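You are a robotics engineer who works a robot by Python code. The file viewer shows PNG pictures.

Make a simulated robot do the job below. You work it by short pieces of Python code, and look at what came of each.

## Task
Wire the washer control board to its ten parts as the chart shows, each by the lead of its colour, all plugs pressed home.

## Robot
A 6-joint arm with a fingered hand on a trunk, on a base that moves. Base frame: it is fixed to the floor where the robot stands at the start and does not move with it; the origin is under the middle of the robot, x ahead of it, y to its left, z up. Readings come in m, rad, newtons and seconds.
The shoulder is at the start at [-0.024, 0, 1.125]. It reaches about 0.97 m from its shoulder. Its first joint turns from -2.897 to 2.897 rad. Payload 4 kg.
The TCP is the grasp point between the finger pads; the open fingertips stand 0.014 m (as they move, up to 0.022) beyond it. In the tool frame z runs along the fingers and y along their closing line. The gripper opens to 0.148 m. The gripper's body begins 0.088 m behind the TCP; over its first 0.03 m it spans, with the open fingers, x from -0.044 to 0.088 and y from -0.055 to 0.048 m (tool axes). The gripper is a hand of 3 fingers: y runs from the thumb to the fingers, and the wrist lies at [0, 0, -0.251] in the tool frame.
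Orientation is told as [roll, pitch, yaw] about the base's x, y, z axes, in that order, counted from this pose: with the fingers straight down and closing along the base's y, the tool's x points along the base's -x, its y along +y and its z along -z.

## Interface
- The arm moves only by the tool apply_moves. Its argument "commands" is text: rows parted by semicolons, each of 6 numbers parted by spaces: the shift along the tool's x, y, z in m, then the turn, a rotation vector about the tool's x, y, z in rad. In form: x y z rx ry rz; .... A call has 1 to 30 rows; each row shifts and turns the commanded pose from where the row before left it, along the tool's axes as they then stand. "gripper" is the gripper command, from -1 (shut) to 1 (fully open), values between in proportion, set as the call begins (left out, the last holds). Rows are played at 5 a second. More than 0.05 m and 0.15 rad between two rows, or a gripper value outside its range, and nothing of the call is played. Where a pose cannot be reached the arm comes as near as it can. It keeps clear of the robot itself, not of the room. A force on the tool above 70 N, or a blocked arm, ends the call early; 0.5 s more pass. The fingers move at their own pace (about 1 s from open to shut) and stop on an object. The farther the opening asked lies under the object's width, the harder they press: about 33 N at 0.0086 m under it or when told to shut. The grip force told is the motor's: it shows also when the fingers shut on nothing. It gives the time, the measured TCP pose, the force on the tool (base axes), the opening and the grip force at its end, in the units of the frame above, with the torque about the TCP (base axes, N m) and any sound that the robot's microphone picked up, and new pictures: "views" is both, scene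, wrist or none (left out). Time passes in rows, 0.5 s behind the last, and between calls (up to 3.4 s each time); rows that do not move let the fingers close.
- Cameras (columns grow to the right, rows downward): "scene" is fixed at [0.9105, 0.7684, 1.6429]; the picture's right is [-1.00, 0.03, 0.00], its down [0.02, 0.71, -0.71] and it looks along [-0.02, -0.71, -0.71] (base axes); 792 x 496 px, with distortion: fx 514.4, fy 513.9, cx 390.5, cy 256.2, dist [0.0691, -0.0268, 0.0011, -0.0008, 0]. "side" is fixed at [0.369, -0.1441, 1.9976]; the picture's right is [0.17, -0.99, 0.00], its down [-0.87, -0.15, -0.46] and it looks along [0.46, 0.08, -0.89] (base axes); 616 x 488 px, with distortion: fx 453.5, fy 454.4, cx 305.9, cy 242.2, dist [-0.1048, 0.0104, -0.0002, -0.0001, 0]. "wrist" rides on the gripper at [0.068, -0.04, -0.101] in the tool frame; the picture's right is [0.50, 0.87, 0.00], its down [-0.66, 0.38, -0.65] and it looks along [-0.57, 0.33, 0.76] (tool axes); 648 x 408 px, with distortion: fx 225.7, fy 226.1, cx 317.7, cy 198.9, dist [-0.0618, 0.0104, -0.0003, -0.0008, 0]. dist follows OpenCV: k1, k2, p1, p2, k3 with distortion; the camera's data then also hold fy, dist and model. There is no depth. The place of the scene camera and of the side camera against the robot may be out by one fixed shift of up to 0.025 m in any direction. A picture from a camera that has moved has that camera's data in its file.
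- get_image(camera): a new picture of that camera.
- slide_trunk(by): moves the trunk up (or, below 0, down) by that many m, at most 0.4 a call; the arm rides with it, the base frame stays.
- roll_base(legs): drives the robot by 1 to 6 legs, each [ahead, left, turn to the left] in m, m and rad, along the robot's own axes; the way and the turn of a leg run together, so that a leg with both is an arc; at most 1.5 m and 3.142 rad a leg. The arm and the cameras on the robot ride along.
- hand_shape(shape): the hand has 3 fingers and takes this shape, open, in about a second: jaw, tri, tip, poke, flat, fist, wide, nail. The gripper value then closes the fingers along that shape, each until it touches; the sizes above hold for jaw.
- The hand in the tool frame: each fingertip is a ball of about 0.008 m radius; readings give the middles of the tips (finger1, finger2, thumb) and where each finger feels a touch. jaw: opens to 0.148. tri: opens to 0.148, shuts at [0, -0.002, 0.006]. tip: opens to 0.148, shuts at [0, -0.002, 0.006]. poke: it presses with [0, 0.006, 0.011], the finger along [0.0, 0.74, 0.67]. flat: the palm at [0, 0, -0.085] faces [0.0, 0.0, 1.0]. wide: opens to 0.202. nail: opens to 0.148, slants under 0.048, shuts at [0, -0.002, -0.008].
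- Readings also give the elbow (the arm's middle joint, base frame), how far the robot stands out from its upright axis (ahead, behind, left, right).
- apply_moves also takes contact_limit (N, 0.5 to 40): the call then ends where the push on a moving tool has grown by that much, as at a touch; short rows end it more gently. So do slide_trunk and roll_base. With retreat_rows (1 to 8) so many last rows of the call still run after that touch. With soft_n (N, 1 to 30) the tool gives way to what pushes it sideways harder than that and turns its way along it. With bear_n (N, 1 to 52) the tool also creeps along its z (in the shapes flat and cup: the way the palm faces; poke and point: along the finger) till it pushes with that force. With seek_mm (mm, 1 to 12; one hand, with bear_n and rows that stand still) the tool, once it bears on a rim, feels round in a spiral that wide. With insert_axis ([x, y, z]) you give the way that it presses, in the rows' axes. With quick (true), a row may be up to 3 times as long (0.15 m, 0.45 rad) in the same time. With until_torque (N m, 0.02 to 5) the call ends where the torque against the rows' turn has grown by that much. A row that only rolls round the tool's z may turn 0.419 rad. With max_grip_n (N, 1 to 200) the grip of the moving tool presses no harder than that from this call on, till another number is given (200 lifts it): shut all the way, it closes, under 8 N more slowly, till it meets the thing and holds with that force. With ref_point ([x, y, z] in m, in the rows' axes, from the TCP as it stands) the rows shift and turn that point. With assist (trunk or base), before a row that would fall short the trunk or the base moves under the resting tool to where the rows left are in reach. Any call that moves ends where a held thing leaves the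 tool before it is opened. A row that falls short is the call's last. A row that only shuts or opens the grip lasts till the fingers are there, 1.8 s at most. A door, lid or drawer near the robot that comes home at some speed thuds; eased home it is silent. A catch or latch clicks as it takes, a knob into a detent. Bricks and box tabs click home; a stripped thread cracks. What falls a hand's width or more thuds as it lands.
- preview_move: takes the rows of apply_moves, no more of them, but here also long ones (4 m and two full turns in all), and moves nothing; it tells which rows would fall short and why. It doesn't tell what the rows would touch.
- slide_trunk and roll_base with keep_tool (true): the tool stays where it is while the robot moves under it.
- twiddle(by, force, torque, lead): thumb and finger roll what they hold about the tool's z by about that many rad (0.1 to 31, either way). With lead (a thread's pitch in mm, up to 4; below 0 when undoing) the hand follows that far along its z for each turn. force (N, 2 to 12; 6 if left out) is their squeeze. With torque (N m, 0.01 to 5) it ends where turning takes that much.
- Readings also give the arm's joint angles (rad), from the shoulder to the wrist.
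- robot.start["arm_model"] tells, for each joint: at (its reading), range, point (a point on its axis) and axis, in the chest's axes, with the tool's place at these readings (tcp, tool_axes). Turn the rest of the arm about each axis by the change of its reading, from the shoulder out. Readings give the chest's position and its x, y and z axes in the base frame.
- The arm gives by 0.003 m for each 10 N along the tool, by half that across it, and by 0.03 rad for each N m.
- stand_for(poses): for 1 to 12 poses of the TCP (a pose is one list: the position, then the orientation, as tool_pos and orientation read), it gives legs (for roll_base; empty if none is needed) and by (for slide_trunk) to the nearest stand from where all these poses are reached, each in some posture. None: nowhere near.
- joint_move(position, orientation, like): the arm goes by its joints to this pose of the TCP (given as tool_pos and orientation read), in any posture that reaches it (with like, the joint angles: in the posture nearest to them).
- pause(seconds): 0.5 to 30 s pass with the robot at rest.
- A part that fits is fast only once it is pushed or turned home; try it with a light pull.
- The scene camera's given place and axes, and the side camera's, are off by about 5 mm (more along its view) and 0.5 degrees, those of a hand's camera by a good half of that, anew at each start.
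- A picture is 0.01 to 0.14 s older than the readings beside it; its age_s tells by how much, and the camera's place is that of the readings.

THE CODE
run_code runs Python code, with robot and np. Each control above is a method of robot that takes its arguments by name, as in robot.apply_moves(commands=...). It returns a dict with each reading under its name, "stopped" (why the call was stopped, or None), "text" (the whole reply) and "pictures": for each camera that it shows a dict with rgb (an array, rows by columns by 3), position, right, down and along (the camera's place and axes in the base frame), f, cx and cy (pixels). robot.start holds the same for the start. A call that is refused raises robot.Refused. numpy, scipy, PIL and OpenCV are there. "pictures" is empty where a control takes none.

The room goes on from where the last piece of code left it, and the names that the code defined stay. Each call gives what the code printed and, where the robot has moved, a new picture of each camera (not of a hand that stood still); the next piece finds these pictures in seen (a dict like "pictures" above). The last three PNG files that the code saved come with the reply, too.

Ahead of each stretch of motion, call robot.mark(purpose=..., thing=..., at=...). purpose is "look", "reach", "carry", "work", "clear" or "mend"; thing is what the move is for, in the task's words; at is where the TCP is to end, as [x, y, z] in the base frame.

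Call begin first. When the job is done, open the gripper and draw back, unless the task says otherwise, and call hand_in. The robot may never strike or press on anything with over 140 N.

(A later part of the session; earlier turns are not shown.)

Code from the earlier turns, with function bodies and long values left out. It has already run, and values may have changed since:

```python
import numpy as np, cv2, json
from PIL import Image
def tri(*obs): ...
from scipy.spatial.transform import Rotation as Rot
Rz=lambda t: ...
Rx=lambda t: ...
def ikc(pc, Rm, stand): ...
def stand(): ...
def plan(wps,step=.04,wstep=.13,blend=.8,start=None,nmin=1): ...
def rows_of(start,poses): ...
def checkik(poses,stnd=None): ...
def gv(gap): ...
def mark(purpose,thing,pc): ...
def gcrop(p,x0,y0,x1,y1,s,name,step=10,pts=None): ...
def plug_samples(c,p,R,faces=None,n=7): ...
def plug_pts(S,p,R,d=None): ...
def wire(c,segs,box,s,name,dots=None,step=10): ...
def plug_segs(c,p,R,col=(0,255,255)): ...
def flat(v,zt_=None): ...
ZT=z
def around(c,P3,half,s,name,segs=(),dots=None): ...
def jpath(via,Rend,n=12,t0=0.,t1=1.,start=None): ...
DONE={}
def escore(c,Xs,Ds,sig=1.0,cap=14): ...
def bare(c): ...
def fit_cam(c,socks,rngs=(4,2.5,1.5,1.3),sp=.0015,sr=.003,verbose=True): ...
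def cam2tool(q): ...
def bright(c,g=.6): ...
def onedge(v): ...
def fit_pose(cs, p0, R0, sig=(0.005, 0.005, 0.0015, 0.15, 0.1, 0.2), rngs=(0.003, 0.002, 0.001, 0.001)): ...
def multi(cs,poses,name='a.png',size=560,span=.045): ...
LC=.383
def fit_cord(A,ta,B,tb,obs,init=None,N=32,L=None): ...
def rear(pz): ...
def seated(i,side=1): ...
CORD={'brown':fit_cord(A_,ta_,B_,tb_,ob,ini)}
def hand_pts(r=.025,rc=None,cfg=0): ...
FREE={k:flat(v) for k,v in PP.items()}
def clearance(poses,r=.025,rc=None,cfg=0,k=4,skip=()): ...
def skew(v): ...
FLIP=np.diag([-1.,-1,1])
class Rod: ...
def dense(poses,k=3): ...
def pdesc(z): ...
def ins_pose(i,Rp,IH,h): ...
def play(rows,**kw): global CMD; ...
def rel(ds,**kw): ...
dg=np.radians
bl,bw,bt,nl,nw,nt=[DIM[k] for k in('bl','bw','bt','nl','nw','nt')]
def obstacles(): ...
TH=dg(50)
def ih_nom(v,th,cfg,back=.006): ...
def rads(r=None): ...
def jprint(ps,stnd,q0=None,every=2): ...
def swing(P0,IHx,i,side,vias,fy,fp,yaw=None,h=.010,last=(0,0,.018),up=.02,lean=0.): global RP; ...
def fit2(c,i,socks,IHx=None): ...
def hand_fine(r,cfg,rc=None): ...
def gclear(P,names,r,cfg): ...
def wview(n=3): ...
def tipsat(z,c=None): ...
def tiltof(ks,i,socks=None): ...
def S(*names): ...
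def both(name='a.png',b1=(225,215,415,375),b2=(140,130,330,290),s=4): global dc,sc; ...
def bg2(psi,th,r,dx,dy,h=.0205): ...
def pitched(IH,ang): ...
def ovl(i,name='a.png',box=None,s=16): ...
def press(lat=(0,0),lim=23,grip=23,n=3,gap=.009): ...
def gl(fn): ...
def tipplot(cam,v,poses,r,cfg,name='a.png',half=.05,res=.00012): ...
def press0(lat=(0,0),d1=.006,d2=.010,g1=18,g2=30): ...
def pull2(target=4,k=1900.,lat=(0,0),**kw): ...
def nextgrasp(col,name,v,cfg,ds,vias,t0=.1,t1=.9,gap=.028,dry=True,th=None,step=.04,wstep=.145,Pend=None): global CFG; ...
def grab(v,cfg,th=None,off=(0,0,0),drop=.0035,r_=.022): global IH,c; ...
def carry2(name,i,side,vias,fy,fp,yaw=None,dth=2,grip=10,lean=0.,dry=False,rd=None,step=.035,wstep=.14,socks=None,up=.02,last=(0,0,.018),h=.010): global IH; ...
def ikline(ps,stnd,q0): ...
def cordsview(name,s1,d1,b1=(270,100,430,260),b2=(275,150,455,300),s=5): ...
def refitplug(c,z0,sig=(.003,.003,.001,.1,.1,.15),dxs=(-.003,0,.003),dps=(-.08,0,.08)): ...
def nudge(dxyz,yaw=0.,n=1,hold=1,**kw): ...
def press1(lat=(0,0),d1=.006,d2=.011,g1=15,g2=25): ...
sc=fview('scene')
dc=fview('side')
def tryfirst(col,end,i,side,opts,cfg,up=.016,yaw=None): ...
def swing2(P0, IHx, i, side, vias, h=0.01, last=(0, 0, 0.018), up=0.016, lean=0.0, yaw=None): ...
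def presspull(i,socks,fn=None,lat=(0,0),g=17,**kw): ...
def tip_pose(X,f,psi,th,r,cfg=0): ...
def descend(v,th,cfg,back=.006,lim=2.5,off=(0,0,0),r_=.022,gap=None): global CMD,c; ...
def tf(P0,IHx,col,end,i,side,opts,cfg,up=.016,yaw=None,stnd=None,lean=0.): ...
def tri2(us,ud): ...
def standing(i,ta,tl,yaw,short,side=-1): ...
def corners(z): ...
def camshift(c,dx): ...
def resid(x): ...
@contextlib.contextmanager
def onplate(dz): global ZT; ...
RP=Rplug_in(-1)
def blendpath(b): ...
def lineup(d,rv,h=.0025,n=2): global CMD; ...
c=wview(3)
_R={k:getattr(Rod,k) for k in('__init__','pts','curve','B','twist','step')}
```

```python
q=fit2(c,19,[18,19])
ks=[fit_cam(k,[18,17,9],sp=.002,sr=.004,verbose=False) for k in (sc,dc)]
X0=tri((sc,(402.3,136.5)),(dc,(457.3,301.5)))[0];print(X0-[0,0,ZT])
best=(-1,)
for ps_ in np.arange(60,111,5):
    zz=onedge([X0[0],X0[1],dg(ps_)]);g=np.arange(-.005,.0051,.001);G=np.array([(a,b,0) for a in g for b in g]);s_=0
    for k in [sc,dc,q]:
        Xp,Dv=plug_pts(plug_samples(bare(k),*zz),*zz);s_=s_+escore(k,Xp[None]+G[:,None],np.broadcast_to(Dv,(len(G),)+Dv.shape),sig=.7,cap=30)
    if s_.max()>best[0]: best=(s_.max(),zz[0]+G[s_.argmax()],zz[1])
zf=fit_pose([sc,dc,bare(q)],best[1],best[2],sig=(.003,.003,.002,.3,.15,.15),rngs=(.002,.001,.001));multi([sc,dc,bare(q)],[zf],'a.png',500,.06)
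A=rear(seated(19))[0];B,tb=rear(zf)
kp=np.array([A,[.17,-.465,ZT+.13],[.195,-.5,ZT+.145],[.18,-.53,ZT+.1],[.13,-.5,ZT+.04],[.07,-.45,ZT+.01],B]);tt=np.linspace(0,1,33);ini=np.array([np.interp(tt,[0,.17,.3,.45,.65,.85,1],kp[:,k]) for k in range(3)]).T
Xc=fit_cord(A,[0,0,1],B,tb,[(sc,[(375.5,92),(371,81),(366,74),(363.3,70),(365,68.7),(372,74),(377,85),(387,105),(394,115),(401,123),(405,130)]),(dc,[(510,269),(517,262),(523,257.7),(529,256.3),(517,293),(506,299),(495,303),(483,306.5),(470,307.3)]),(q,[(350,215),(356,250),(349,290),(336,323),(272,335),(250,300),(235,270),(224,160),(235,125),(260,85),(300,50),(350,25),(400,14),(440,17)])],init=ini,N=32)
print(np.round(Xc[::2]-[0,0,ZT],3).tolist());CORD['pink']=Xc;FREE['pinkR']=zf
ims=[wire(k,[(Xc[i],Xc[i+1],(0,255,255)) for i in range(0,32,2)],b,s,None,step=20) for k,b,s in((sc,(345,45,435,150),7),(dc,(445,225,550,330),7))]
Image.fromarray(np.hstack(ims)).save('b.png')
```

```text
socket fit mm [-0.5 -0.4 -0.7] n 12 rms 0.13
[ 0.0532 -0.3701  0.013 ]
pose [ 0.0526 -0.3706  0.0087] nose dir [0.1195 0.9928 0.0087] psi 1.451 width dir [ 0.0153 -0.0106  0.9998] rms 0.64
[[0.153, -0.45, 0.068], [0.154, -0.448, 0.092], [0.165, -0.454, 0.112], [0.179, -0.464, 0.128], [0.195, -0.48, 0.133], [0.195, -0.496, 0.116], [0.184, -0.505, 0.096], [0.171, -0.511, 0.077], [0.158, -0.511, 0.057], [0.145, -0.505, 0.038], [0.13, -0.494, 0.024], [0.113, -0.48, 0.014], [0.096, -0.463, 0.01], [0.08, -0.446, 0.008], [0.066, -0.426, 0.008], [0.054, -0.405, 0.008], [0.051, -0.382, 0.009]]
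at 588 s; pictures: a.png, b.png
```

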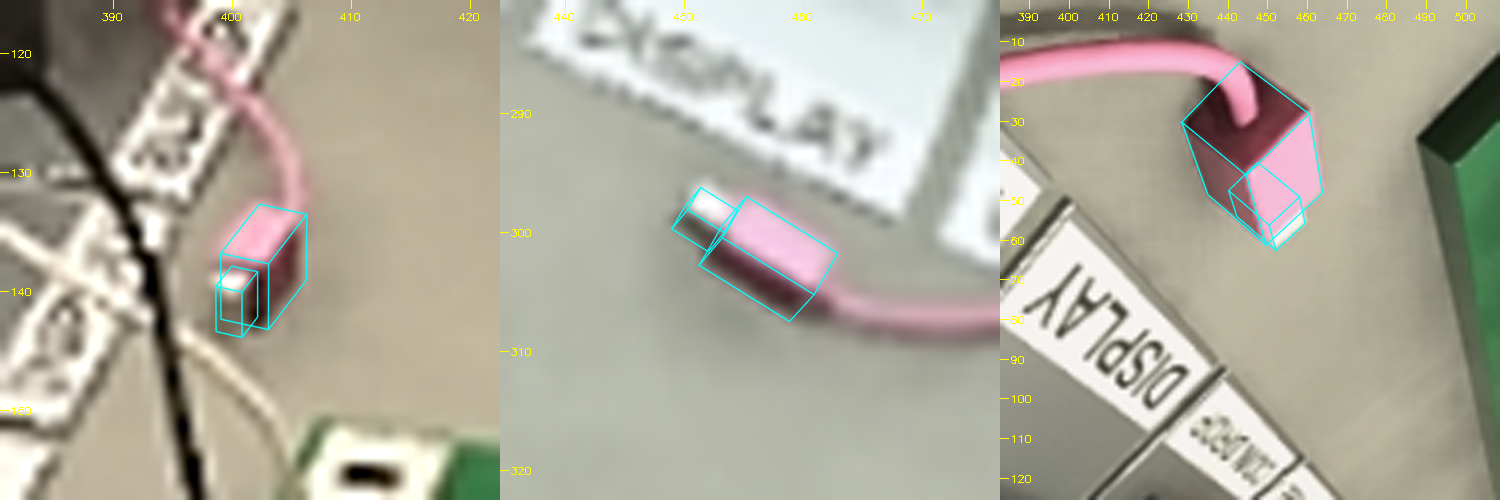

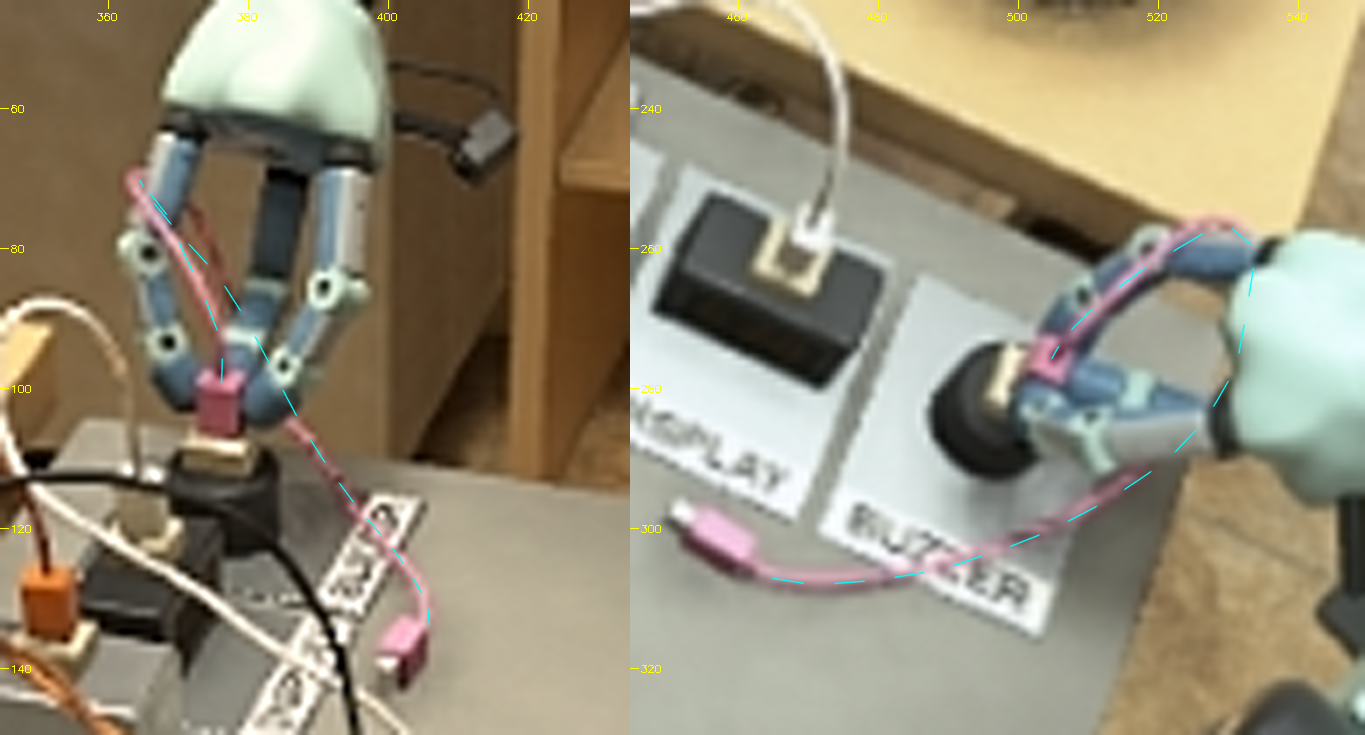

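```python
def step2(s,HP=None,dH=None,A=None,B=None,it=20,muh=.8):
        if A is not None: s.A=A
        N=s.N;M=N+9;O=obstacles();O.pop('chart');bc=np.array([v[0] for v in O.values()]);bh=np.array([v[1] for v in O.values()]);rad=np.r_[np.full(N,.0018),np.zeros(9)]
        wt=np.r_[np.full(N,s.ds),np.zeros(8),s.mp];kc=300.;kb=s.EI/s.ds*np.r_[2,np.ones(N-1),2]
        Dm=np.eye(N+1)-np.eye(N+1,k=-1);Hb=np.kron(Dm.T@np.diag(kb)@Dm,np.eye(3));tri_=np.tril(np.ones((M,N)));fh=np.zeros(M)
        for k in range(it):
            X=s.pts();J=np.zeros((M,3,N+1,3));J[:,:,:N]=(tri_[:,:,None,None]*-skew(s.R[:-1,:,0]*s.ds)[None]).transpose(0,2,1,3);J[N:,:,N]=-skew(s.loc@s.R[-1].T);J=J.reshape(M,3,-1)
            Ra=np.r_[[s.A[1]@FLIP],s.R];w=Rot.from_matrix(Ra[1:]@Ra[:-1].transpose(0,2,1)).as_rotvec();g=(Dm.T@(kb[:,None]*w)).ravel();H=Hb+np.eye(3*N+3)*kb[1]*.03
            F=np.zeros((M,3));F[:,2]=wt;Kp=np.zeros((M,3,3))
            Y=X[:,None]-bc;e=np.abs(Y)-bh-rad[:,None,None];dep=e.max(2);b=dep.argmin(1);m=np.arange(M);d=dep[m,b];ax=e[m,b].argmax(1);n=np.eye(3)[ax]*np.sign(Y[m,b,ax])[:,None];on=d<0
            if B is not None: on[N-2:]=False
            on[:2]=False
            F+=(kc*d*on)[:,None]*n;nn=n[:,:,None]*n[:,None];Kp+=(kc*on)[:,None,None]*nn
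            s.fn=.6*s.fn+.4*np.minimum(-kc*d*on,.5);Pt=np.eye(3)-nn;v=np.einsum('mij,mj->mi',Pt,X-s.prev);kf=s.mu*s.fn/np.maximum(np.linalg.norm(v,axis=1),3e-4);F+=kf[:,None]*v;Kp+=kf[:,None,None]*Pt
            if HP is not None:
                D=X[:,None]-HP[0];L=np.linalg.norm(D,axis=2);dd=L-HP[1]-.003;b=dd.argmin(1);d=dd[m,b];n=D[m,b]/L[m,b][:,None];on=d<0;on[:1]=False;on[N:]=False
                F+=(kc*d*on)[:,None]*n;nn=n[:,:,None]*n[:,None];Kp+=(kc*on)[:,None,None]*nn;fh=.6*fh+.4*np.minimum(-kc*d*on,3)
                Pt=np.eye(3)-nn;v=np.einsum('mij,mj->mi',Pt,X-s.prev-dH[b]);kf=muh*fh/np.maximum(np.linalg.norm(v,axis=1),3e-4);F+=kf[:,None]*v;Kp+=kf[:,None,None]*Pt
            Kp+=np.eye(3)*.3
            if B is not None:
                F[-1]+=3e3*(X[-1]-B[0]);Kp[-1]+=3e3*np.eye(3);g[-3:]+=20*kb[1]*Rot.from_matrix(s.R[-1]@B[1].T).as_rotvec();H[-3:,-3:]+=20*kb[1]*np.eye(3)
            Jf=J.reshape(3*M,-1);g=g+Jf.T@F.ravel();H=H+Jf.T@(Kp@J).reshape(3*M,-1);dl=-np.linalg.solve(H,g)
            dl*=min(1,.003/np.abs(Jf@dl).max(),.15/np.abs(dl).max());s.R=Rot.from_rotvec(dl.reshape(-1,3)).as_matrix()@s.R
        s.prev=s.pts();return fh.sum()
def hand_all(r,cfg,rc=None):
    a,b=hand_fine(r,cfg,rc);h,rr=hand_pts(r,rc,cfg);return np.r_[a,h[36:]],np.r_[b,rr[36:]]
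def simhand(rd,poses,r,cfg,k=4,IHx=None,every=4,rc=None):
    import copy;rd=copy.deepcopy(rd);Hl,rr=hand_all(r,cfg,rc);last=Hl@poses[0][1].T+poses[0][0];o=[]
    for n,(p,R) in enumerate(dense(poses,k)):
        Xh=Hl@R.T+p;f=step2(rd,(Xh,rr),Xh-last,B=None if IHx is None else (p+R@IHx[0],R@IHx[1]));last=Xh
        o.append((f,(np.linalg.norm(Xh[:,None]-rd.curve()[2:-3],axis=2)-rr[:,None]).min()))
    o=np.array(o);print(' force',np.round(o[::every,0],2).tolist(),'max %.2f'%o[:,0].max(),'\n dist',np.round(o[::every,1]*1e3).astype(int).tolist());print(' ',pdesc(rd.B()),'twist %.2f'%rd.twist(),np.round(rd.curve()[3::4]-[0,0,ZT],3).tolist());return rd
CMD=cam2tool(q);p,R=CMD;print(R[:,2])
rd=Rod(seated(19,-1),zf,Xc,N=32,Lg=.11,mp=.2);print(rd.tw0)
if abs(rd.tw0)>np.pi/2: rd=Rod(seated(19,-1),(zf[0],zf[1]@Rx(np.pi)),Xc,N=32,Lg=.11,mp=.2);print(rd.tw0)
rd0=simhand(rd,[CMD]*4,.015,0,rc=.004)
for ds in ([[0,0,.002],[0,-.004,.008],[-.002,-.012,.014],[-.006,-.014,.018],[-.012,-.014,.018],[-.02,-.01,.012],[-.03,0,.005],[-.03,0,0]],
           [[0,0,.002],[0,-.005,.008],[-.002,-.014,.010],[-.012,-.014,.012],[-.022,-.008,.01],[-.03,0,.005],[-.03,0,0]]):
    ps=[(p+np.sum(ds[:k+1],0),R) for k in range(len(ds))];print(checkik(ps));r_=simhand(rd0,[CMD]+ps+[ps[-1]]*2,.019,0)
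```

```text
[ 0.0486  0.586  -0.8088]
1.5242824814379998
 force [2.13, 0.79, 0.59] max 2.13 
 dist [-1, 1, 1]
  p [ 0.053 -0.405  0.006] nose [-0.73  0.69  0.03] face [ 0.   -0.04  1.  ] twist 0.34 [[0.16, -0.45, 0.103], [0.189, -0.466, 0.135], [0.215, -0.498, 0.116], [0.208, -0.512, 0.073], [0.18, -0.503, 0.036], [0.143, -0.481, 0.014], [0.106, -0.453, 0.006], [0.071, -0.421, 0.005]]
margin 0.51 reach 0.690 jump 0.18
 force [0.65, 1.11, 1.04, 0.25, 0.0, 0.0, 0.0, 0.0, 0.0, 0.0] max 1.37 
 dist [1, 0, 1, 2, 3, 24, 49, 74, 93, 93]
  p [ 0.06  -0.41   0.006] nose [-0.69  0.72  0.05] face [ 0.04 -0.03  1.  ] twist -0.08 [[0.159, -0.46, 0.101], [0.178, -0.497, 0.122], [0.193, -0.536, 0.102], [0.189, -0.55, 0.058], [0.168, -0.533, 0.02], [0.139, -0.499, 0.003], [0.109, -0.462, 0.002], [0.077, -0.427, 0.005]]
margin 0.56 reach 0.690 jump 0.17
 force [0.65, 1.12, 0.91, 0.21, 0.0, 0.0, 0.0, 0.0, 0.0] max 1.47 
 dist [1, 0, 1, 2, 5, 28, 56, 76, 76]
  p [ 0.061 -0.41   0.006] nose [-0.69  0.72  0.05] face [ 0.04 -0.03  1.  ] twist -0.06 [[0.159, -0.46, 0.101], [0.178, -0.497, 0.122], [0.194, -0.536, 0.102], [0.19, -0.55, 0.058], [0.169, -0.533, 0.02], [0.14, -0.499, 0.003], [0.109, -0.462, 0.002], [0.077, -0.427, 0.005]]
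at 588 s; pictures: none, as the robot has not moved
```

```python
ds=[[0,0,.002],[0,-.005,.008],[-.002,-.014,.011],[-.008,-.014,.014],[-.018,-.010,.014],[-.028,0,.006],[-.03,.005,0]]
mark('clear','pink plug',CMD[0]+np.sum(ds,0))
r=rel(ds,gripper=gv(.023),contact_limit=6)
both('a.png',b1=(345,55,445,160),b2=(435,225,535,330),s=8)
```

```text
t 594.4 tcp [ 0.0679 -0.4972  0.9771] F [0.  0.2 0.3] gap 0.0246 grip 0.2 |  | 
    stops so far: 1
    off command mm [ 1.8  1.3 -1.4]
at 594 s; pictures: scene, wrist, side, a.png
```

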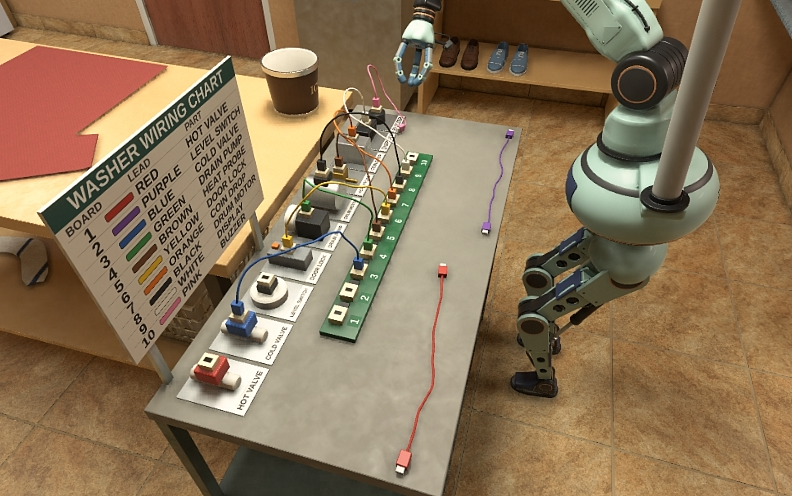

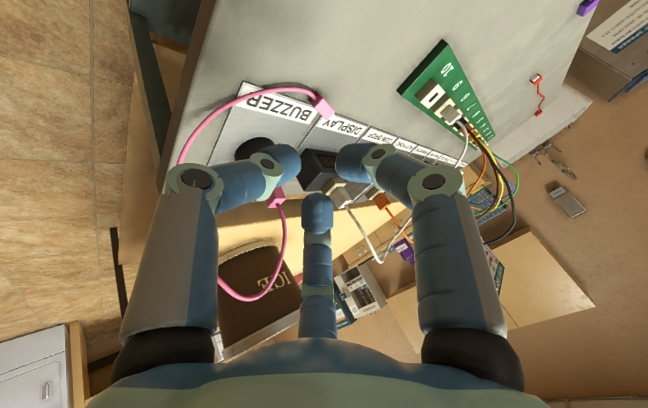

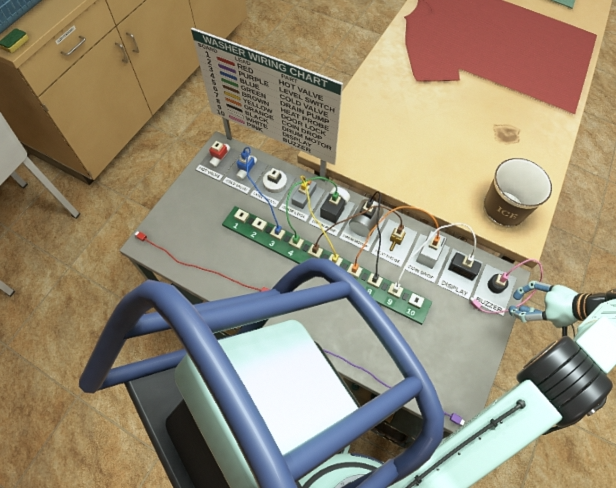

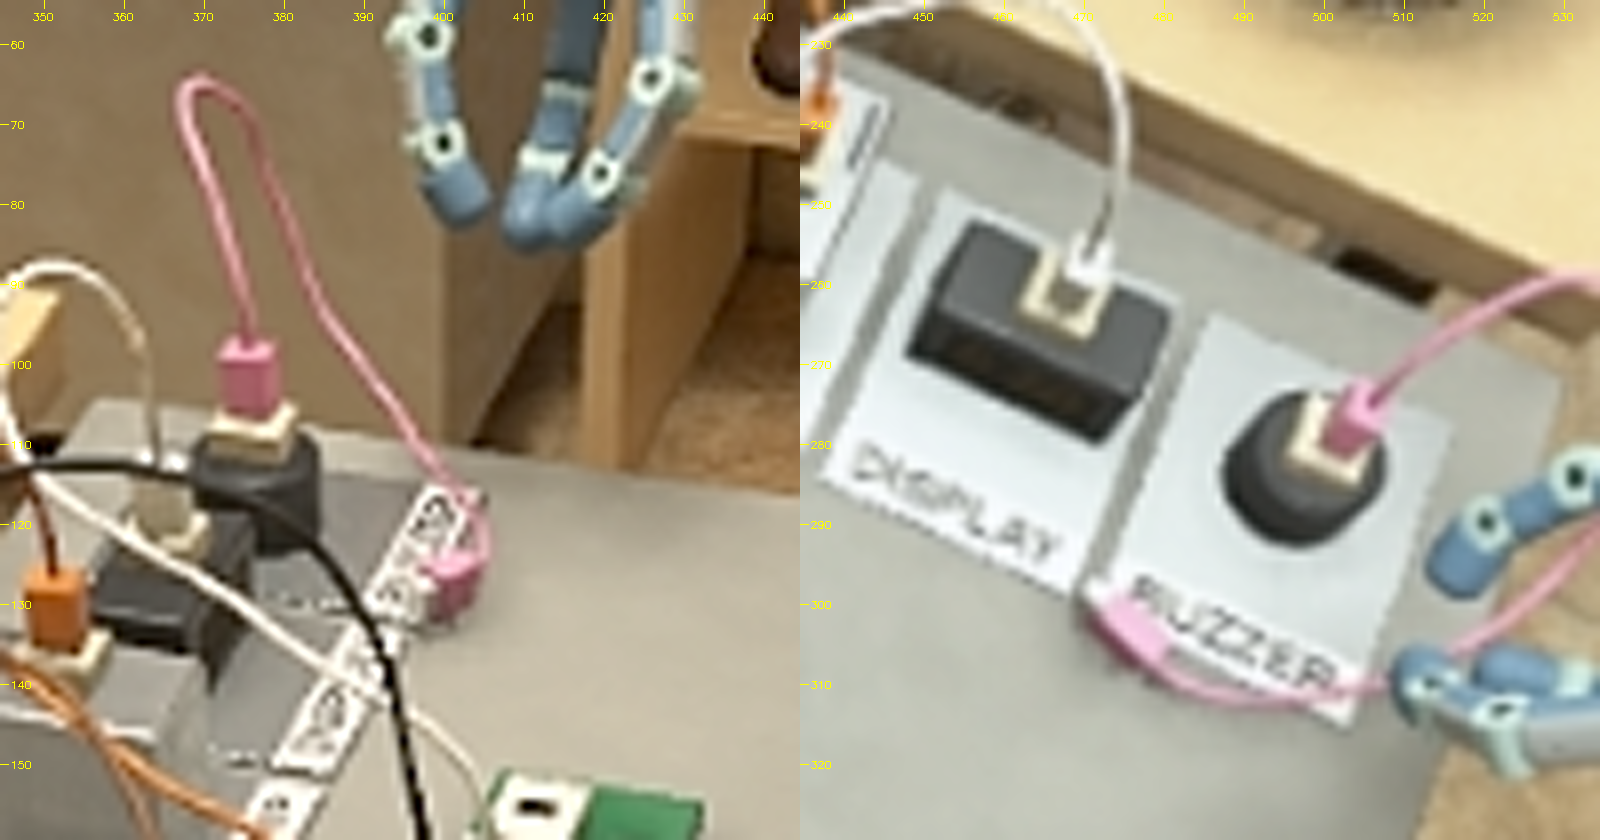

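```python
c=wview(4);q=fit_cam(c,[9,18,19],sp=.003,sr=.006)
X0=tri((sc,(401,125.2)),(dc,(476.5,303)))[0];print(X0-[0,0,ZT])
best=(-1,)
for ps_ in np.arange(50,96,5):
    zz=onedge([X0[0],X0[1],dg(ps_)]);g=np.arange(-.005,.0051,.001);G=np.array([(a,b,0) for a in g for b in g]);s_=0
    for k in [sc,dc,q]:
        Xp,Dv=plug_pts(plug_samples(bare(k),*zz),*zz);s_=s_+escore(k,Xp[None]+G[:,None],np.broadcast_to(Dv,(len(G),)+Dv.shape),sig=.7,cap=30)
    if s_.max()>best[0]: best=(s_.max(),zz[0]+G[s_.argmax()],zz[1])
zf=fit_pose([sc,dc,bare(q)],best[1],best[2],sig=(.003,.003,.002,.3,.15,.15),rngs=(.002,.001,.001));multi([sc,dc,bare(q)],[zf],'a.png',550,.06)
_=tiltof([sc,dc,bare(q)],19,[18,19]);_=tiltof([sc,dc,bare(q)],18,[18,19]);_=tiltof([sc,dc,bare(q)],8,[8,9])
gcrop(dict(c,rgb=bright(c,.8)),170,60,490,310,4,'b.png',20)
gcrop(dict(dc,rgb=bright(dc,.8)),465,245,560,325,9,'c.png',10)
```

```text
cam fit mm [0.0702 0.9214 0.2308] rot [-0.0016  0.0009 -0.0017] n 65 rms 0.50
[ 0.0705 -0.4166  0.0188]
pose [ 0.0715 -0.4175  0.0085] nose dir [ 0.3018  0.953  -0.0269] psi 1.264 width dir [-0.0331  0.0387  0.9987] rms 0.74
pose [ 0.1527 -0.4504  0.058 ] nose dir [-0.0718  0.0613 -0.9955] psi 2.435 width dir [-0.9964 -0.0501  0.0688] rms 0.87
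   -> the buzzer tilt a,l deg [ 4.1 -3.5] nose short mm 1.8
pose [ 0.1523 -0.35    0.0703] nose dir [ 0.0419  0.0387 -0.9984] psi 0.745 width dir [-0.999   0.0192 -0.0412] rms 0.80
   -> the display tilt a,l deg [-2.4 -2.2] nose short mm 2.0
pose [ 0.0001 -0.2098  0.0379] nose dir [-0.0447  0.0929 -0.9947] psi 2.019 width dir [-0.9989 -0.0197  0.043 ] rms 0.74
   -> board socket 9 tilt a,l deg [ 2.6 -5.3] nose short mm 1.3
at 594 s; pictures: a.png, b.png, c.png
```

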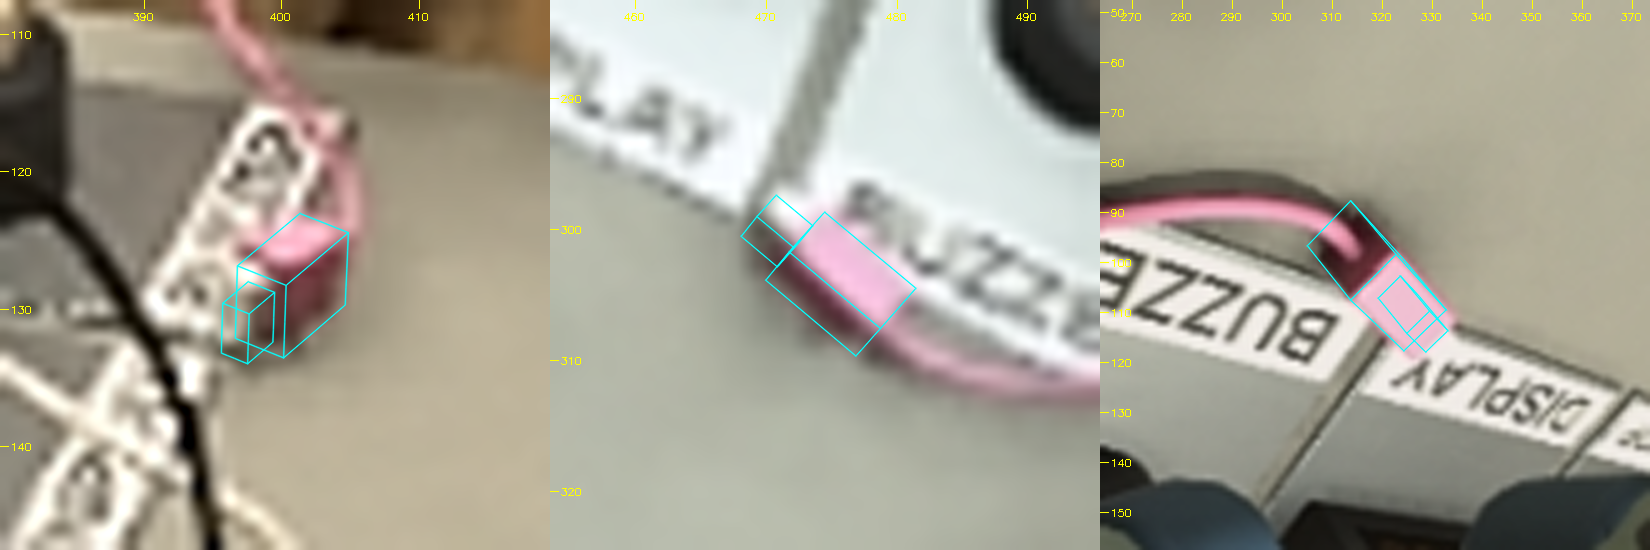

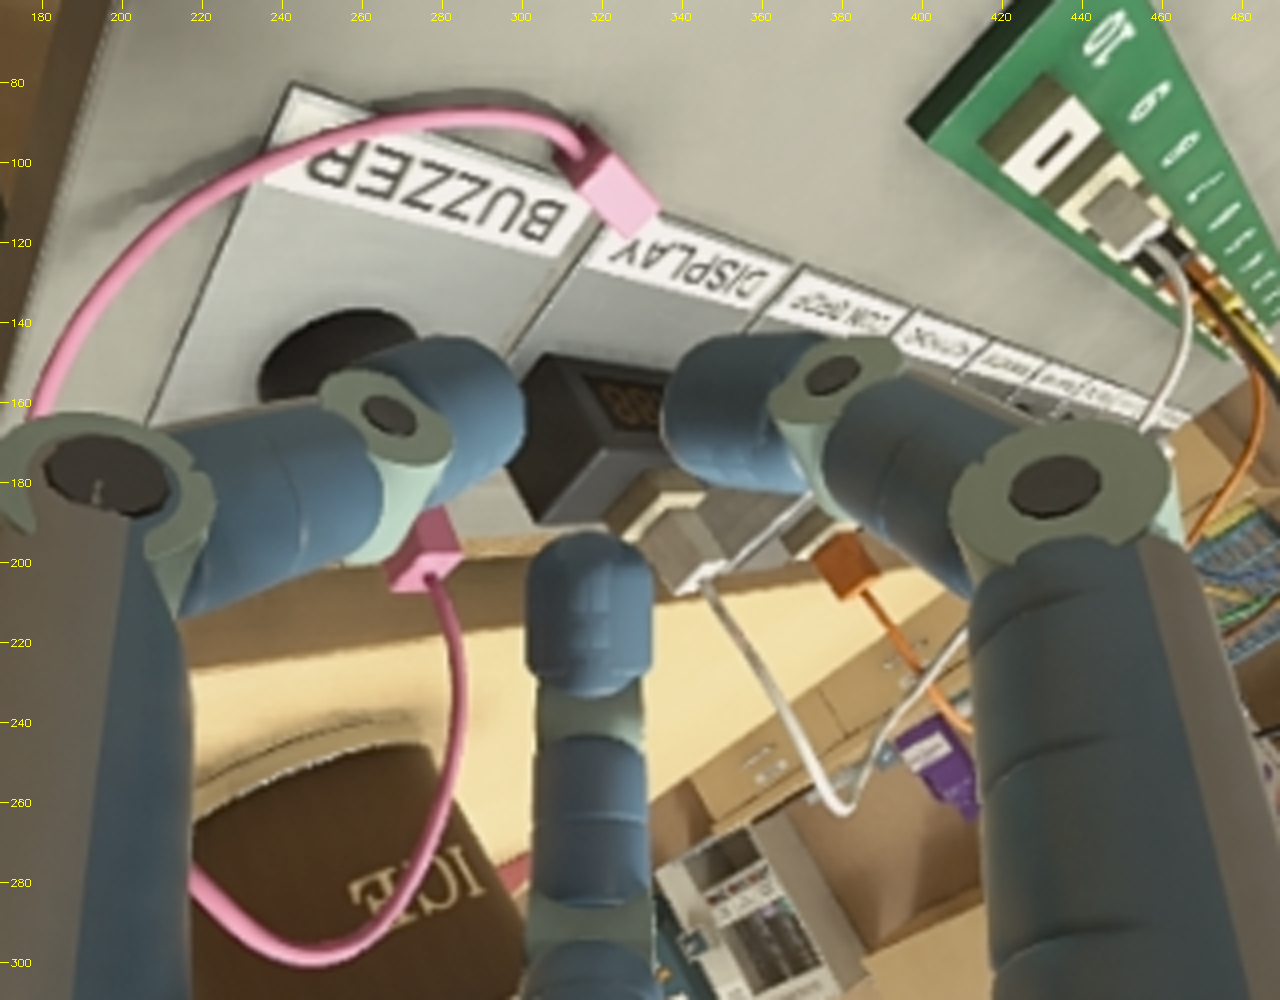

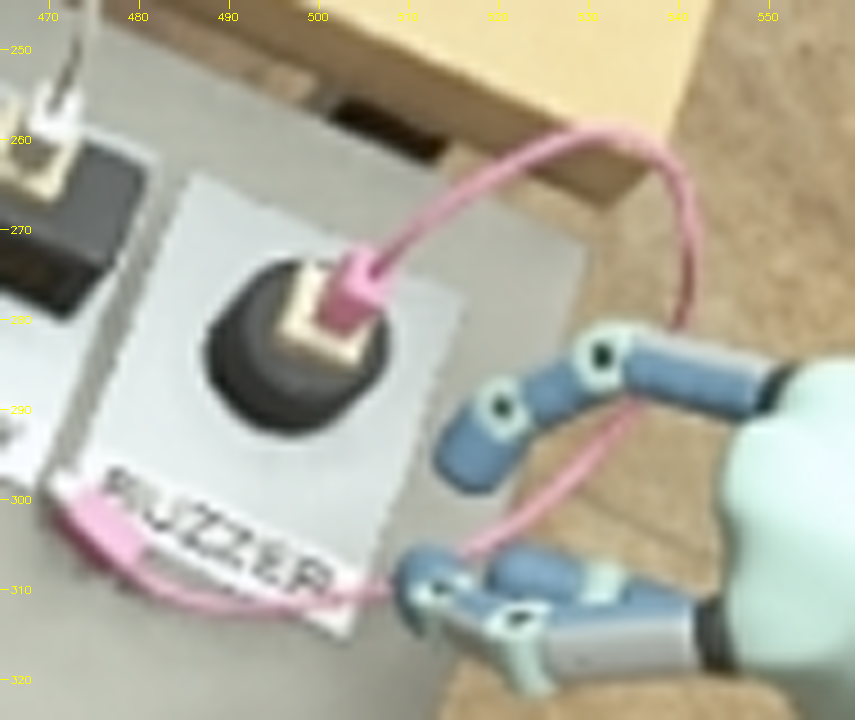

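```python
A=rear(seated(19))[0];B,tb=rear(zf)
kp=np.array([A,[.165,-.465,ZT+.13],[.18,-.52,ZT+.14],[.16,-.56,ZT+.08],[.11,-.53,ZT+.025],[.075,-.47,ZT+.008],B]);tt=np.linspace(0,1,33);ini=np.array([np.interp(tt,[0,.17,.32,.5,.72,.89,1],kp[:,k]) for k in range(3)]).T
Xc=fit_cord(A,[0,0,1],B,tb,[(sc,[(374.5,90),(370.5,77),(367.6,68),(370,64.5),(376,70),(381,82),(385,93),(393,104),(402,116)]),(dc,[(512,268),(522,262),(532,259),(540,264),(541.5,275),(532,293),(522,303),(505,311),(492,312),(484,310)]),(q,[(283,220),(283,255),(270,287),(250,299),(222,283),(182,155),(200,127),(235,102),(275,89),(305,91)])],init=ini,N=32)
print(np.round(Xc[::2]-[0,0,ZT],3).tolist());CORD['pink']=Xc;FREE['pinkR']=zf
rd=Rod(seated(19,-1),zf,Xc,N=32,Lg=.11,mp=.2);print(rd.tw0)
# take the present shape as untwisted: turn the clamp to match
A0=(seated(19,-1)[0],seated(19,-1)[1]@Rx(-rd.tw0));rd=Rod(A0,zf,Xc,N=32,Lg=.11,mp=.2);print(rd.tw0)
if abs(rd.tw0)>.1: A0=(A0[0],seated(19,-1)[1]@Rx(rd.tw0/2));rd=Rod(A0,zf,Xc,N=32,Lg=.11,mp=.2);print(rd.tw0)
print(zf[1].round(2))
vf=np.array([.058,-.413,dg(74)]);zfl=flat(vf)
for sgn in(1,-1):
    zt_=(zfl[0],zf[1]@Rx(sgn*np.pi/2));print(sgn,zt_[1][:,2].round(2),'top edge goes to',(zt_[1][:,1]).round(2))
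```

```text
[[0.153, -0.45, 0.068], [0.158, -0.452, 0.091], [0.167, -0.457, 0.113], [0.177, -0.467, 0.132], [0.186, -0.486, 0.143], [0.183, -0.508, 0.137], [0.176, -0.521, 0.118], [0.17, -0.53, 0.097], [0.164, -0.534, 0.074], [0.156, -0.536, 0.052], [0.142, -0.534, 0.032], [0.125, -0.525, 0.018], [0.108, -0.511, 0.011], [0.091, -0.494, 0.007], [0.077, -0.474, 0.006], [0.068, -0.452, 0.007], [0.068, -0.429, 0.009]]
0.5847812068133467
-1.092764939914038e-16
[[ 0.3  -0.03  0.95]
 [ 0.95  0.04 -0.3 ]
 [-0.03  1.    0.04]]
1 [ 0.03 -0.04 -1.  ] top edge goes to [ 0.95 -0.3   0.04]
-1 [-0.03  0.04  1.  ] top edge goes to [-0.95  0.3  -0.04]
at 594 s; pictures: none, as the robot has not moved
```

```python
import copy
rdf=copy.deepcopy(rd)
for z_ in dense([zf,zfl],6)+[zfl]*3: step2(rdf,B=z_)
print(np.round(rdf.curve()[3::4]-[0,0,ZT],3).tolist(),rdf.twist())
FREE['pinkR']=zfl
P0,IHx=ih_nom(vf,TH,0);sv=CORD.pop('pink');CORD['pink']=rdf.curve()
print(checkik([P0]),np.round(ikc(*P0,stand())[0][0],2),clearance([P0],r=.0215,cfg=0,k=4,skip=('pinkR','table')))
def carrysim(rd,P0,IHx,i,side,vias,fy,fp,yaw,name,cfg=0,stnd=None,up=.016,lean=0.,last=(0,0,.018)):
    wps=swing(P0,IHx,i,side,vias,fy,fp,yaw=yaw,up=up,lean=lean,last=last);s0,ps=plan(wps,.035,.14,.8,start=P0);sv=CORD.pop(name[:-1],None)
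    print(vias,len(ps),checkik(ps,stnd),clearance(ps[1:],r=.0165,rc=.008,cfg=cfg,skip=(name,),k=3))
    if sv is not None: CORD[name[:-1]]=sv
    home=ins_pose(i,RP,IHx,-nl);r2=simhand(rd,[P0]+ps+[home]*3,.0155,cfg,k=3,IHx=IHx,every=6,rc=.007)
    Xt=(r2.curve()[::-1][2:20:2]-home[0])@home[1];print('  cord in the tool frame: angle from +y',np.round(np.degrees(np.arctan2(Xt[:,0],Xt[:,1]))).tolist(),'z',np.round(Xt[:,2],3).tolist());return r2,ps
r2,ps=carrysim(rdf,P0,IHx,9,-1,[(.02,-.385,.065),(-.04,-.33,.09),(-.03,-.285,.095)],[.15,.55,.88],[.3,.55,.8],np.pi,'pinkR')
r3,ps=carrysim(rdf,P0,IHx,9,-1,[(.01,-.375,.06),(-.08,-.31,.08),(-.06,-.26,.09)],[.2,.55,.9],[.15,.45,.7],np.pi,'pinkR')
```

```text
[[0.152, -0.461, 0.101], [0.142, -0.5, 0.125], [0.124, -0.543, 0.117], [0.098, -0.567, 0.085], [0.073, -0.561, 0.046], [0.055, -0.529, 0.017], [0.048, -0.483, 0.005], [0.052, -0.436, 0.006]] -2.144868097585535
margin 0.87 reach 0.564 jump 3.05 [0.46 0.86 0.   1.57 1.06 1.14 0.65] [((9.0, 0, 0), 'cord pink'), ((33.9, 0, 8), 'part19'), ((44.6, 0, 8), 'sock19'), ((53.0, 0, 42), 'plug19')]
[(0.02, -0.385, 0.065), (-0.04, -0.33, 0.09), (-0.03, -0.285, 0.095)] 30 margin 0.47 reach 0.566 jump 3.07 [((17.4, 28, 24), 'sock9'), ((22.5, 0, 12), 'table'), ((29.3, 28, 28), 'board')]
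 force [0.0, 0.0, 0.0, 0.0, 0.0, 0.0, 0.0, 0.0, 0.0, 0.0, 0.0, 0.0, 0.0, 0.0, 0.0, 0.0, 0.1] max 0.10 
 dist [13, 27, 29, 31, 30, 29, 28, 27, 26, 27, 30, 30, 28, 25, 22, 19, 3]
  p [-0.    -0.27   0.037] nose [-0.02 -0.   -1.  ] face [-0.01 -1.    0.  ] twist -5.25 [[0.138, -0.455, 0.099], [0.093, -0.456, 0.1], [0.068, -0.432, 0.069], [0.071, -0.39, 0.048], [0.081, -0.344, 0.051], [0.074, -0.303, 0.073], [0.038, -0.276, 0.086], [0.002, -0.27, 0.06]]
  cord in the tool frame: angle from +y [-15.0, -37.0, -58.0, -77.0, -94.0, -110.0, -123.0, -133.0, -141.0] z [-0.013, -0.025, -0.032, -0.035, -0.038, -0.043, -0.051, -0.065, -0.083]
[(0.01, -0.375, 0.06), (-0.08, -0.31, 0.08), (-0.06, -0.26, 0.09)] 30 margin 0.46 reach 0.586 jump 3.06 [((17.4, 28, 24), 'sock9'), ((21.3, 0, 12), 'table'), ((29.3, 28, 28), 'board')]
 force [0.0, 0.0, 0.0, 0.0, 0.0, 0.0, 0.0, 0.0, 0.0, 0.0, 0.0, 0.0, 0.0, 0.0, 0.0, 0.0, 0.1] max 0.10 
 dist [13, 27, 29, 30, 29, 28, 27, 27, 27, 27, 27, 24, 21, 20, 21, 19, 3]
  p [-0.    -0.27   0.037] nose [-0.02 -0.   -1.  ] face [-0.01 -1.    0.  ] twist -5.25 [[0.138, -0.455, 0.099], [0.093, -0.456, 0.1], [0.068, -0.432, 0.069], [0.071, -0.39, 0.048], [0.081, -0.344, 0.051], [0.074, -0.303, 0.073], [0.039, -0.276, 0.086], [0.002, -0.27, 0.06]]
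  cord in the tool frame: angle from +y [-16.0, -37.0, -58.0, -77.0, -94.0, -110.0, -123.0, -133.0, -141.0] z [-0.013, -0.025, -0.032, -0.035, -0.038, -0.043, -0.051, -0.065, -0.083]
at 594 s; pictures: none, as the robot has not moved
```

```python
CORD['pink']=Xc;FREE['pinkR']=zf
psi=np.arctan2(zf[1][1,0],zf[1][0,0]);Fp=Rz(psi);X1=zf[0]+Fp@[-.003,-.017,0]
PT0=tip_pose((X1[0],X1[1],.0168),'f1',psi+dg(3),TH,.023);Ph=(PT0[0]+[0,0,.02]-PT0[1][:,2]*.008,PT0[1])
print(gclear(PT0,['pinkR'],.023,0),clearance([PT0],r=.023,cfg=0,k=4,skip=('pinkR',)))
CMD=cam2tool(q)
wps=jpath([np.array([.01,-.47,ZT+.115]),np.array([.02,-.44,ZT+.09]),Ph[0]],Ph[1],t0=0,t1=.85,start=CMD,n=8)
s0,ps=plan(wps,.03,.147,.8,start=CMD);print(len(ps),checkik(ps),clearance(ps,r=.023,cfg=0,k=5));_=jprint(ps,stand(),every=3)
```

```text
[2.9] [((8.3, 0, 0), 'table'), ((10.2, 0, 0), 'cord pink'), ((20.7, 0, 8), 'part19'), ((31.7, 0, 8), 'sock19')]
26 margin 0.66 reach 0.621 jump 0.14 [((18.5, 25, 0), 'pinkR'), ((27.0, 25, 0), 'cord pink'), ((28.8, 25, 4), 'part19'), ((33.4, 25, 0), 'table'), ((35.6, 25, 6), 'sock19')]
[ 0.065 -0.495  0.118] [ 0.5   0.75  0.    1.29  0.66  1.34 -2.34] 0.66
[ 0.049 -0.488  0.117] [ 0.51  0.71  0.    1.38  0.7   1.31 -1.97] 0.69
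[ 0.033 -0.48   0.116] [ 0.52  0.68  0.    1.47  0.74  1.3  -1.6 ] 0.71
[ 0.017 -0.473  0.115] [ 0.54  0.65  0.    1.55  0.78  1.28 -1.24] 0.73
[ 0.012 -0.463  0.109] [ 0.54  0.65  0.    1.6   0.82  1.26 -0.86] 0.75
[ 0.017 -0.45   0.098] [ 0.52  0.67  0.    1.62  0.87  1.24 -0.47] 0.77
[ 0.023 -0.439  0.088] [ 0.51  0.69  0.    1.63  0.92  1.22 -0.07] 0.79
[ 0.036 -0.434  0.078] [0.5  0.73 0.   1.61 0.96 1.21 0.34] 0.79
[ 0.056 -0.427  0.063] [0.48 0.79 0.   1.55 1.   1.2  0.71] 0.80
[ 0.066 -0.423  0.055] [0.46 0.82 0.   1.51 1.01 1.2  0.72] 0.81
at 594 s; pictures: none, as the robot has not moved
```

```python
mark('mend','pink lead, pick up its pulled-out plug',Ph[0]);r=play(rows_of(CMD,ps)+[np.zeros(6)]*2,gripper=gv(.03))
c=wview();zw=refitplug(c,zf,sig=(.003,.003,.0007,.05,.04,.15));around(c,zw[0],70,6,'a.png',plug_segs(c,*zw));print(rads(),np.round(np.array(tipsat(zw,c)),1))
```

```text
t 600.2 tcp [ 0.0681 -0.4261  0.9171] F [ 0.3  0.1 -0.1] gap 0.0307 grip 0.2 |  | 
    stops so far: 1
    off command mm [ 1.8 -2.7  2.5]
8.65 pose [ 0.0711 -0.4146  0.0092] nose dir [0.2891 0.9441 0.1587] psi 1.274 width dir [-0.1026 -0.1342  0.9856] rms 0.68
r [23.3 23.  22.6] touch [] [[ -7.   35.7  22.7]
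 [ -8.8  38.2 -18. ]
 [ 17.3  59.    3. ]]
at 600 s; pictures: scene, wrist, side, a.png
```

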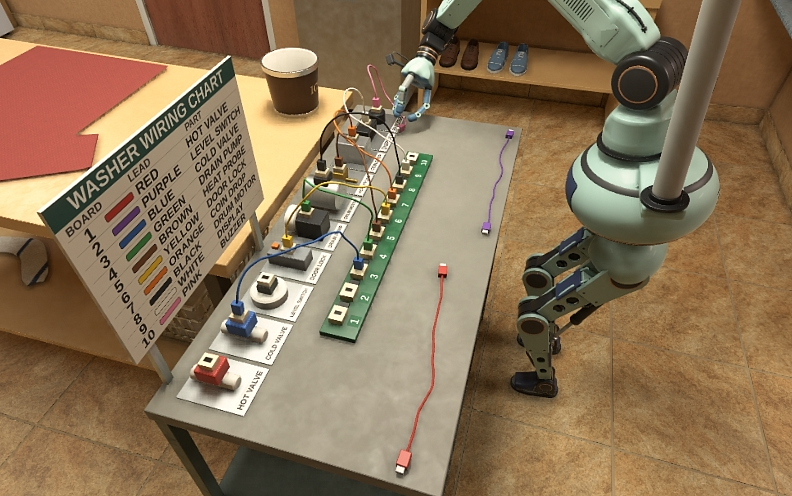

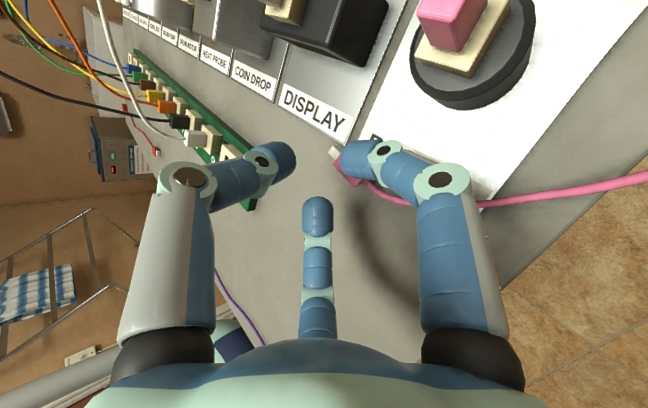

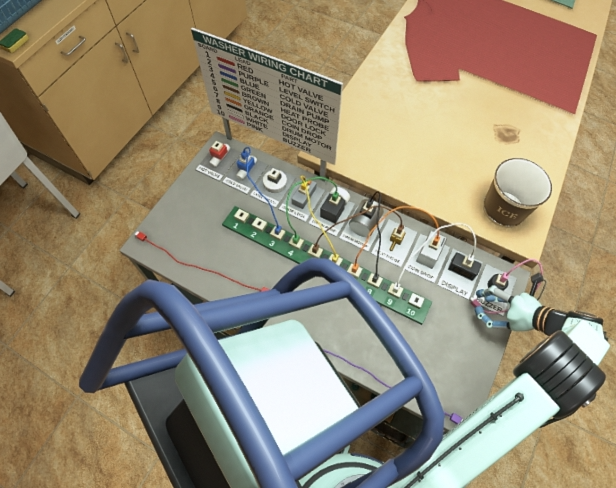

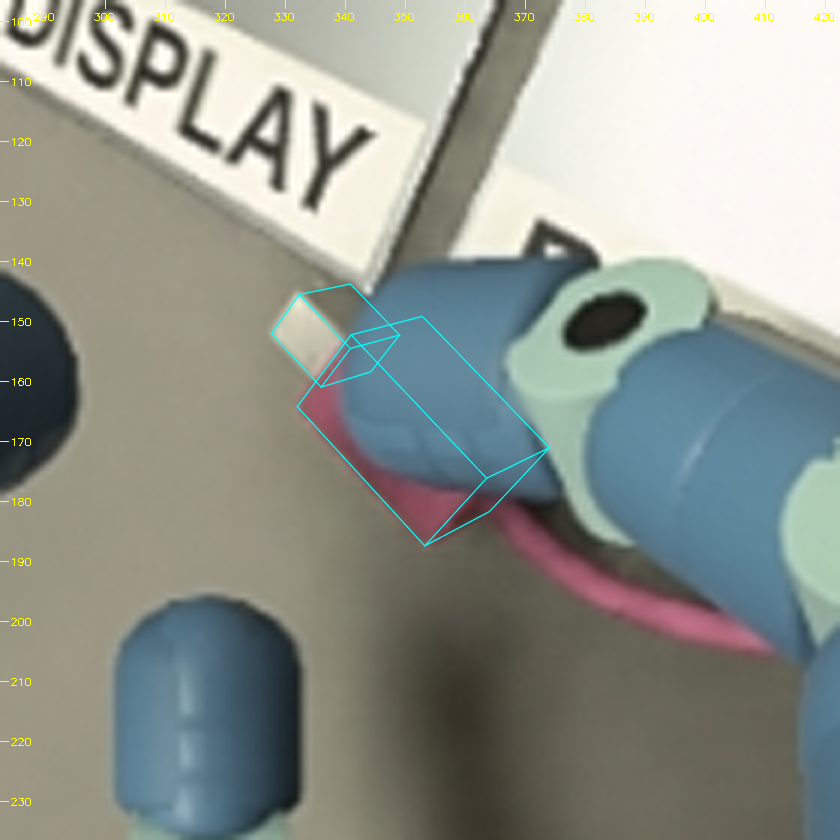

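```python
CMD=cam2tool(c);lat=Fp@[0,1,0];p0=PT0[0]+[0,.001,0]
mark('mend','pink plug, tip it flat',p0+lat*.0145)
s0,ps=plan([(p0+[0,0,.003],PT0[1]),(p0+lat*.002,PT0[1]),(p0+lat*.0145,PT0[1])],step=.005,start=CMD)
r=play(rows_of(s0,ps)+[np.zeros(6)],contact_limit=3)
c=wview();around(c,zf[0]+lat*.012,70,6,'a.png');print(rads())
```

```text
t 602.6 tcp [ 0.0525 -0.4125  0.8879] F [-0.7 -1.8 -0.1] gap 0.0307 grip 0.1 |  | 
    stops so far: 1
    off command mm [-1.5 -0.4 -1.5]
r [23.3 23.  22.6] touch []
at 603 s; pictures: scene, wrist, side, a.png
```

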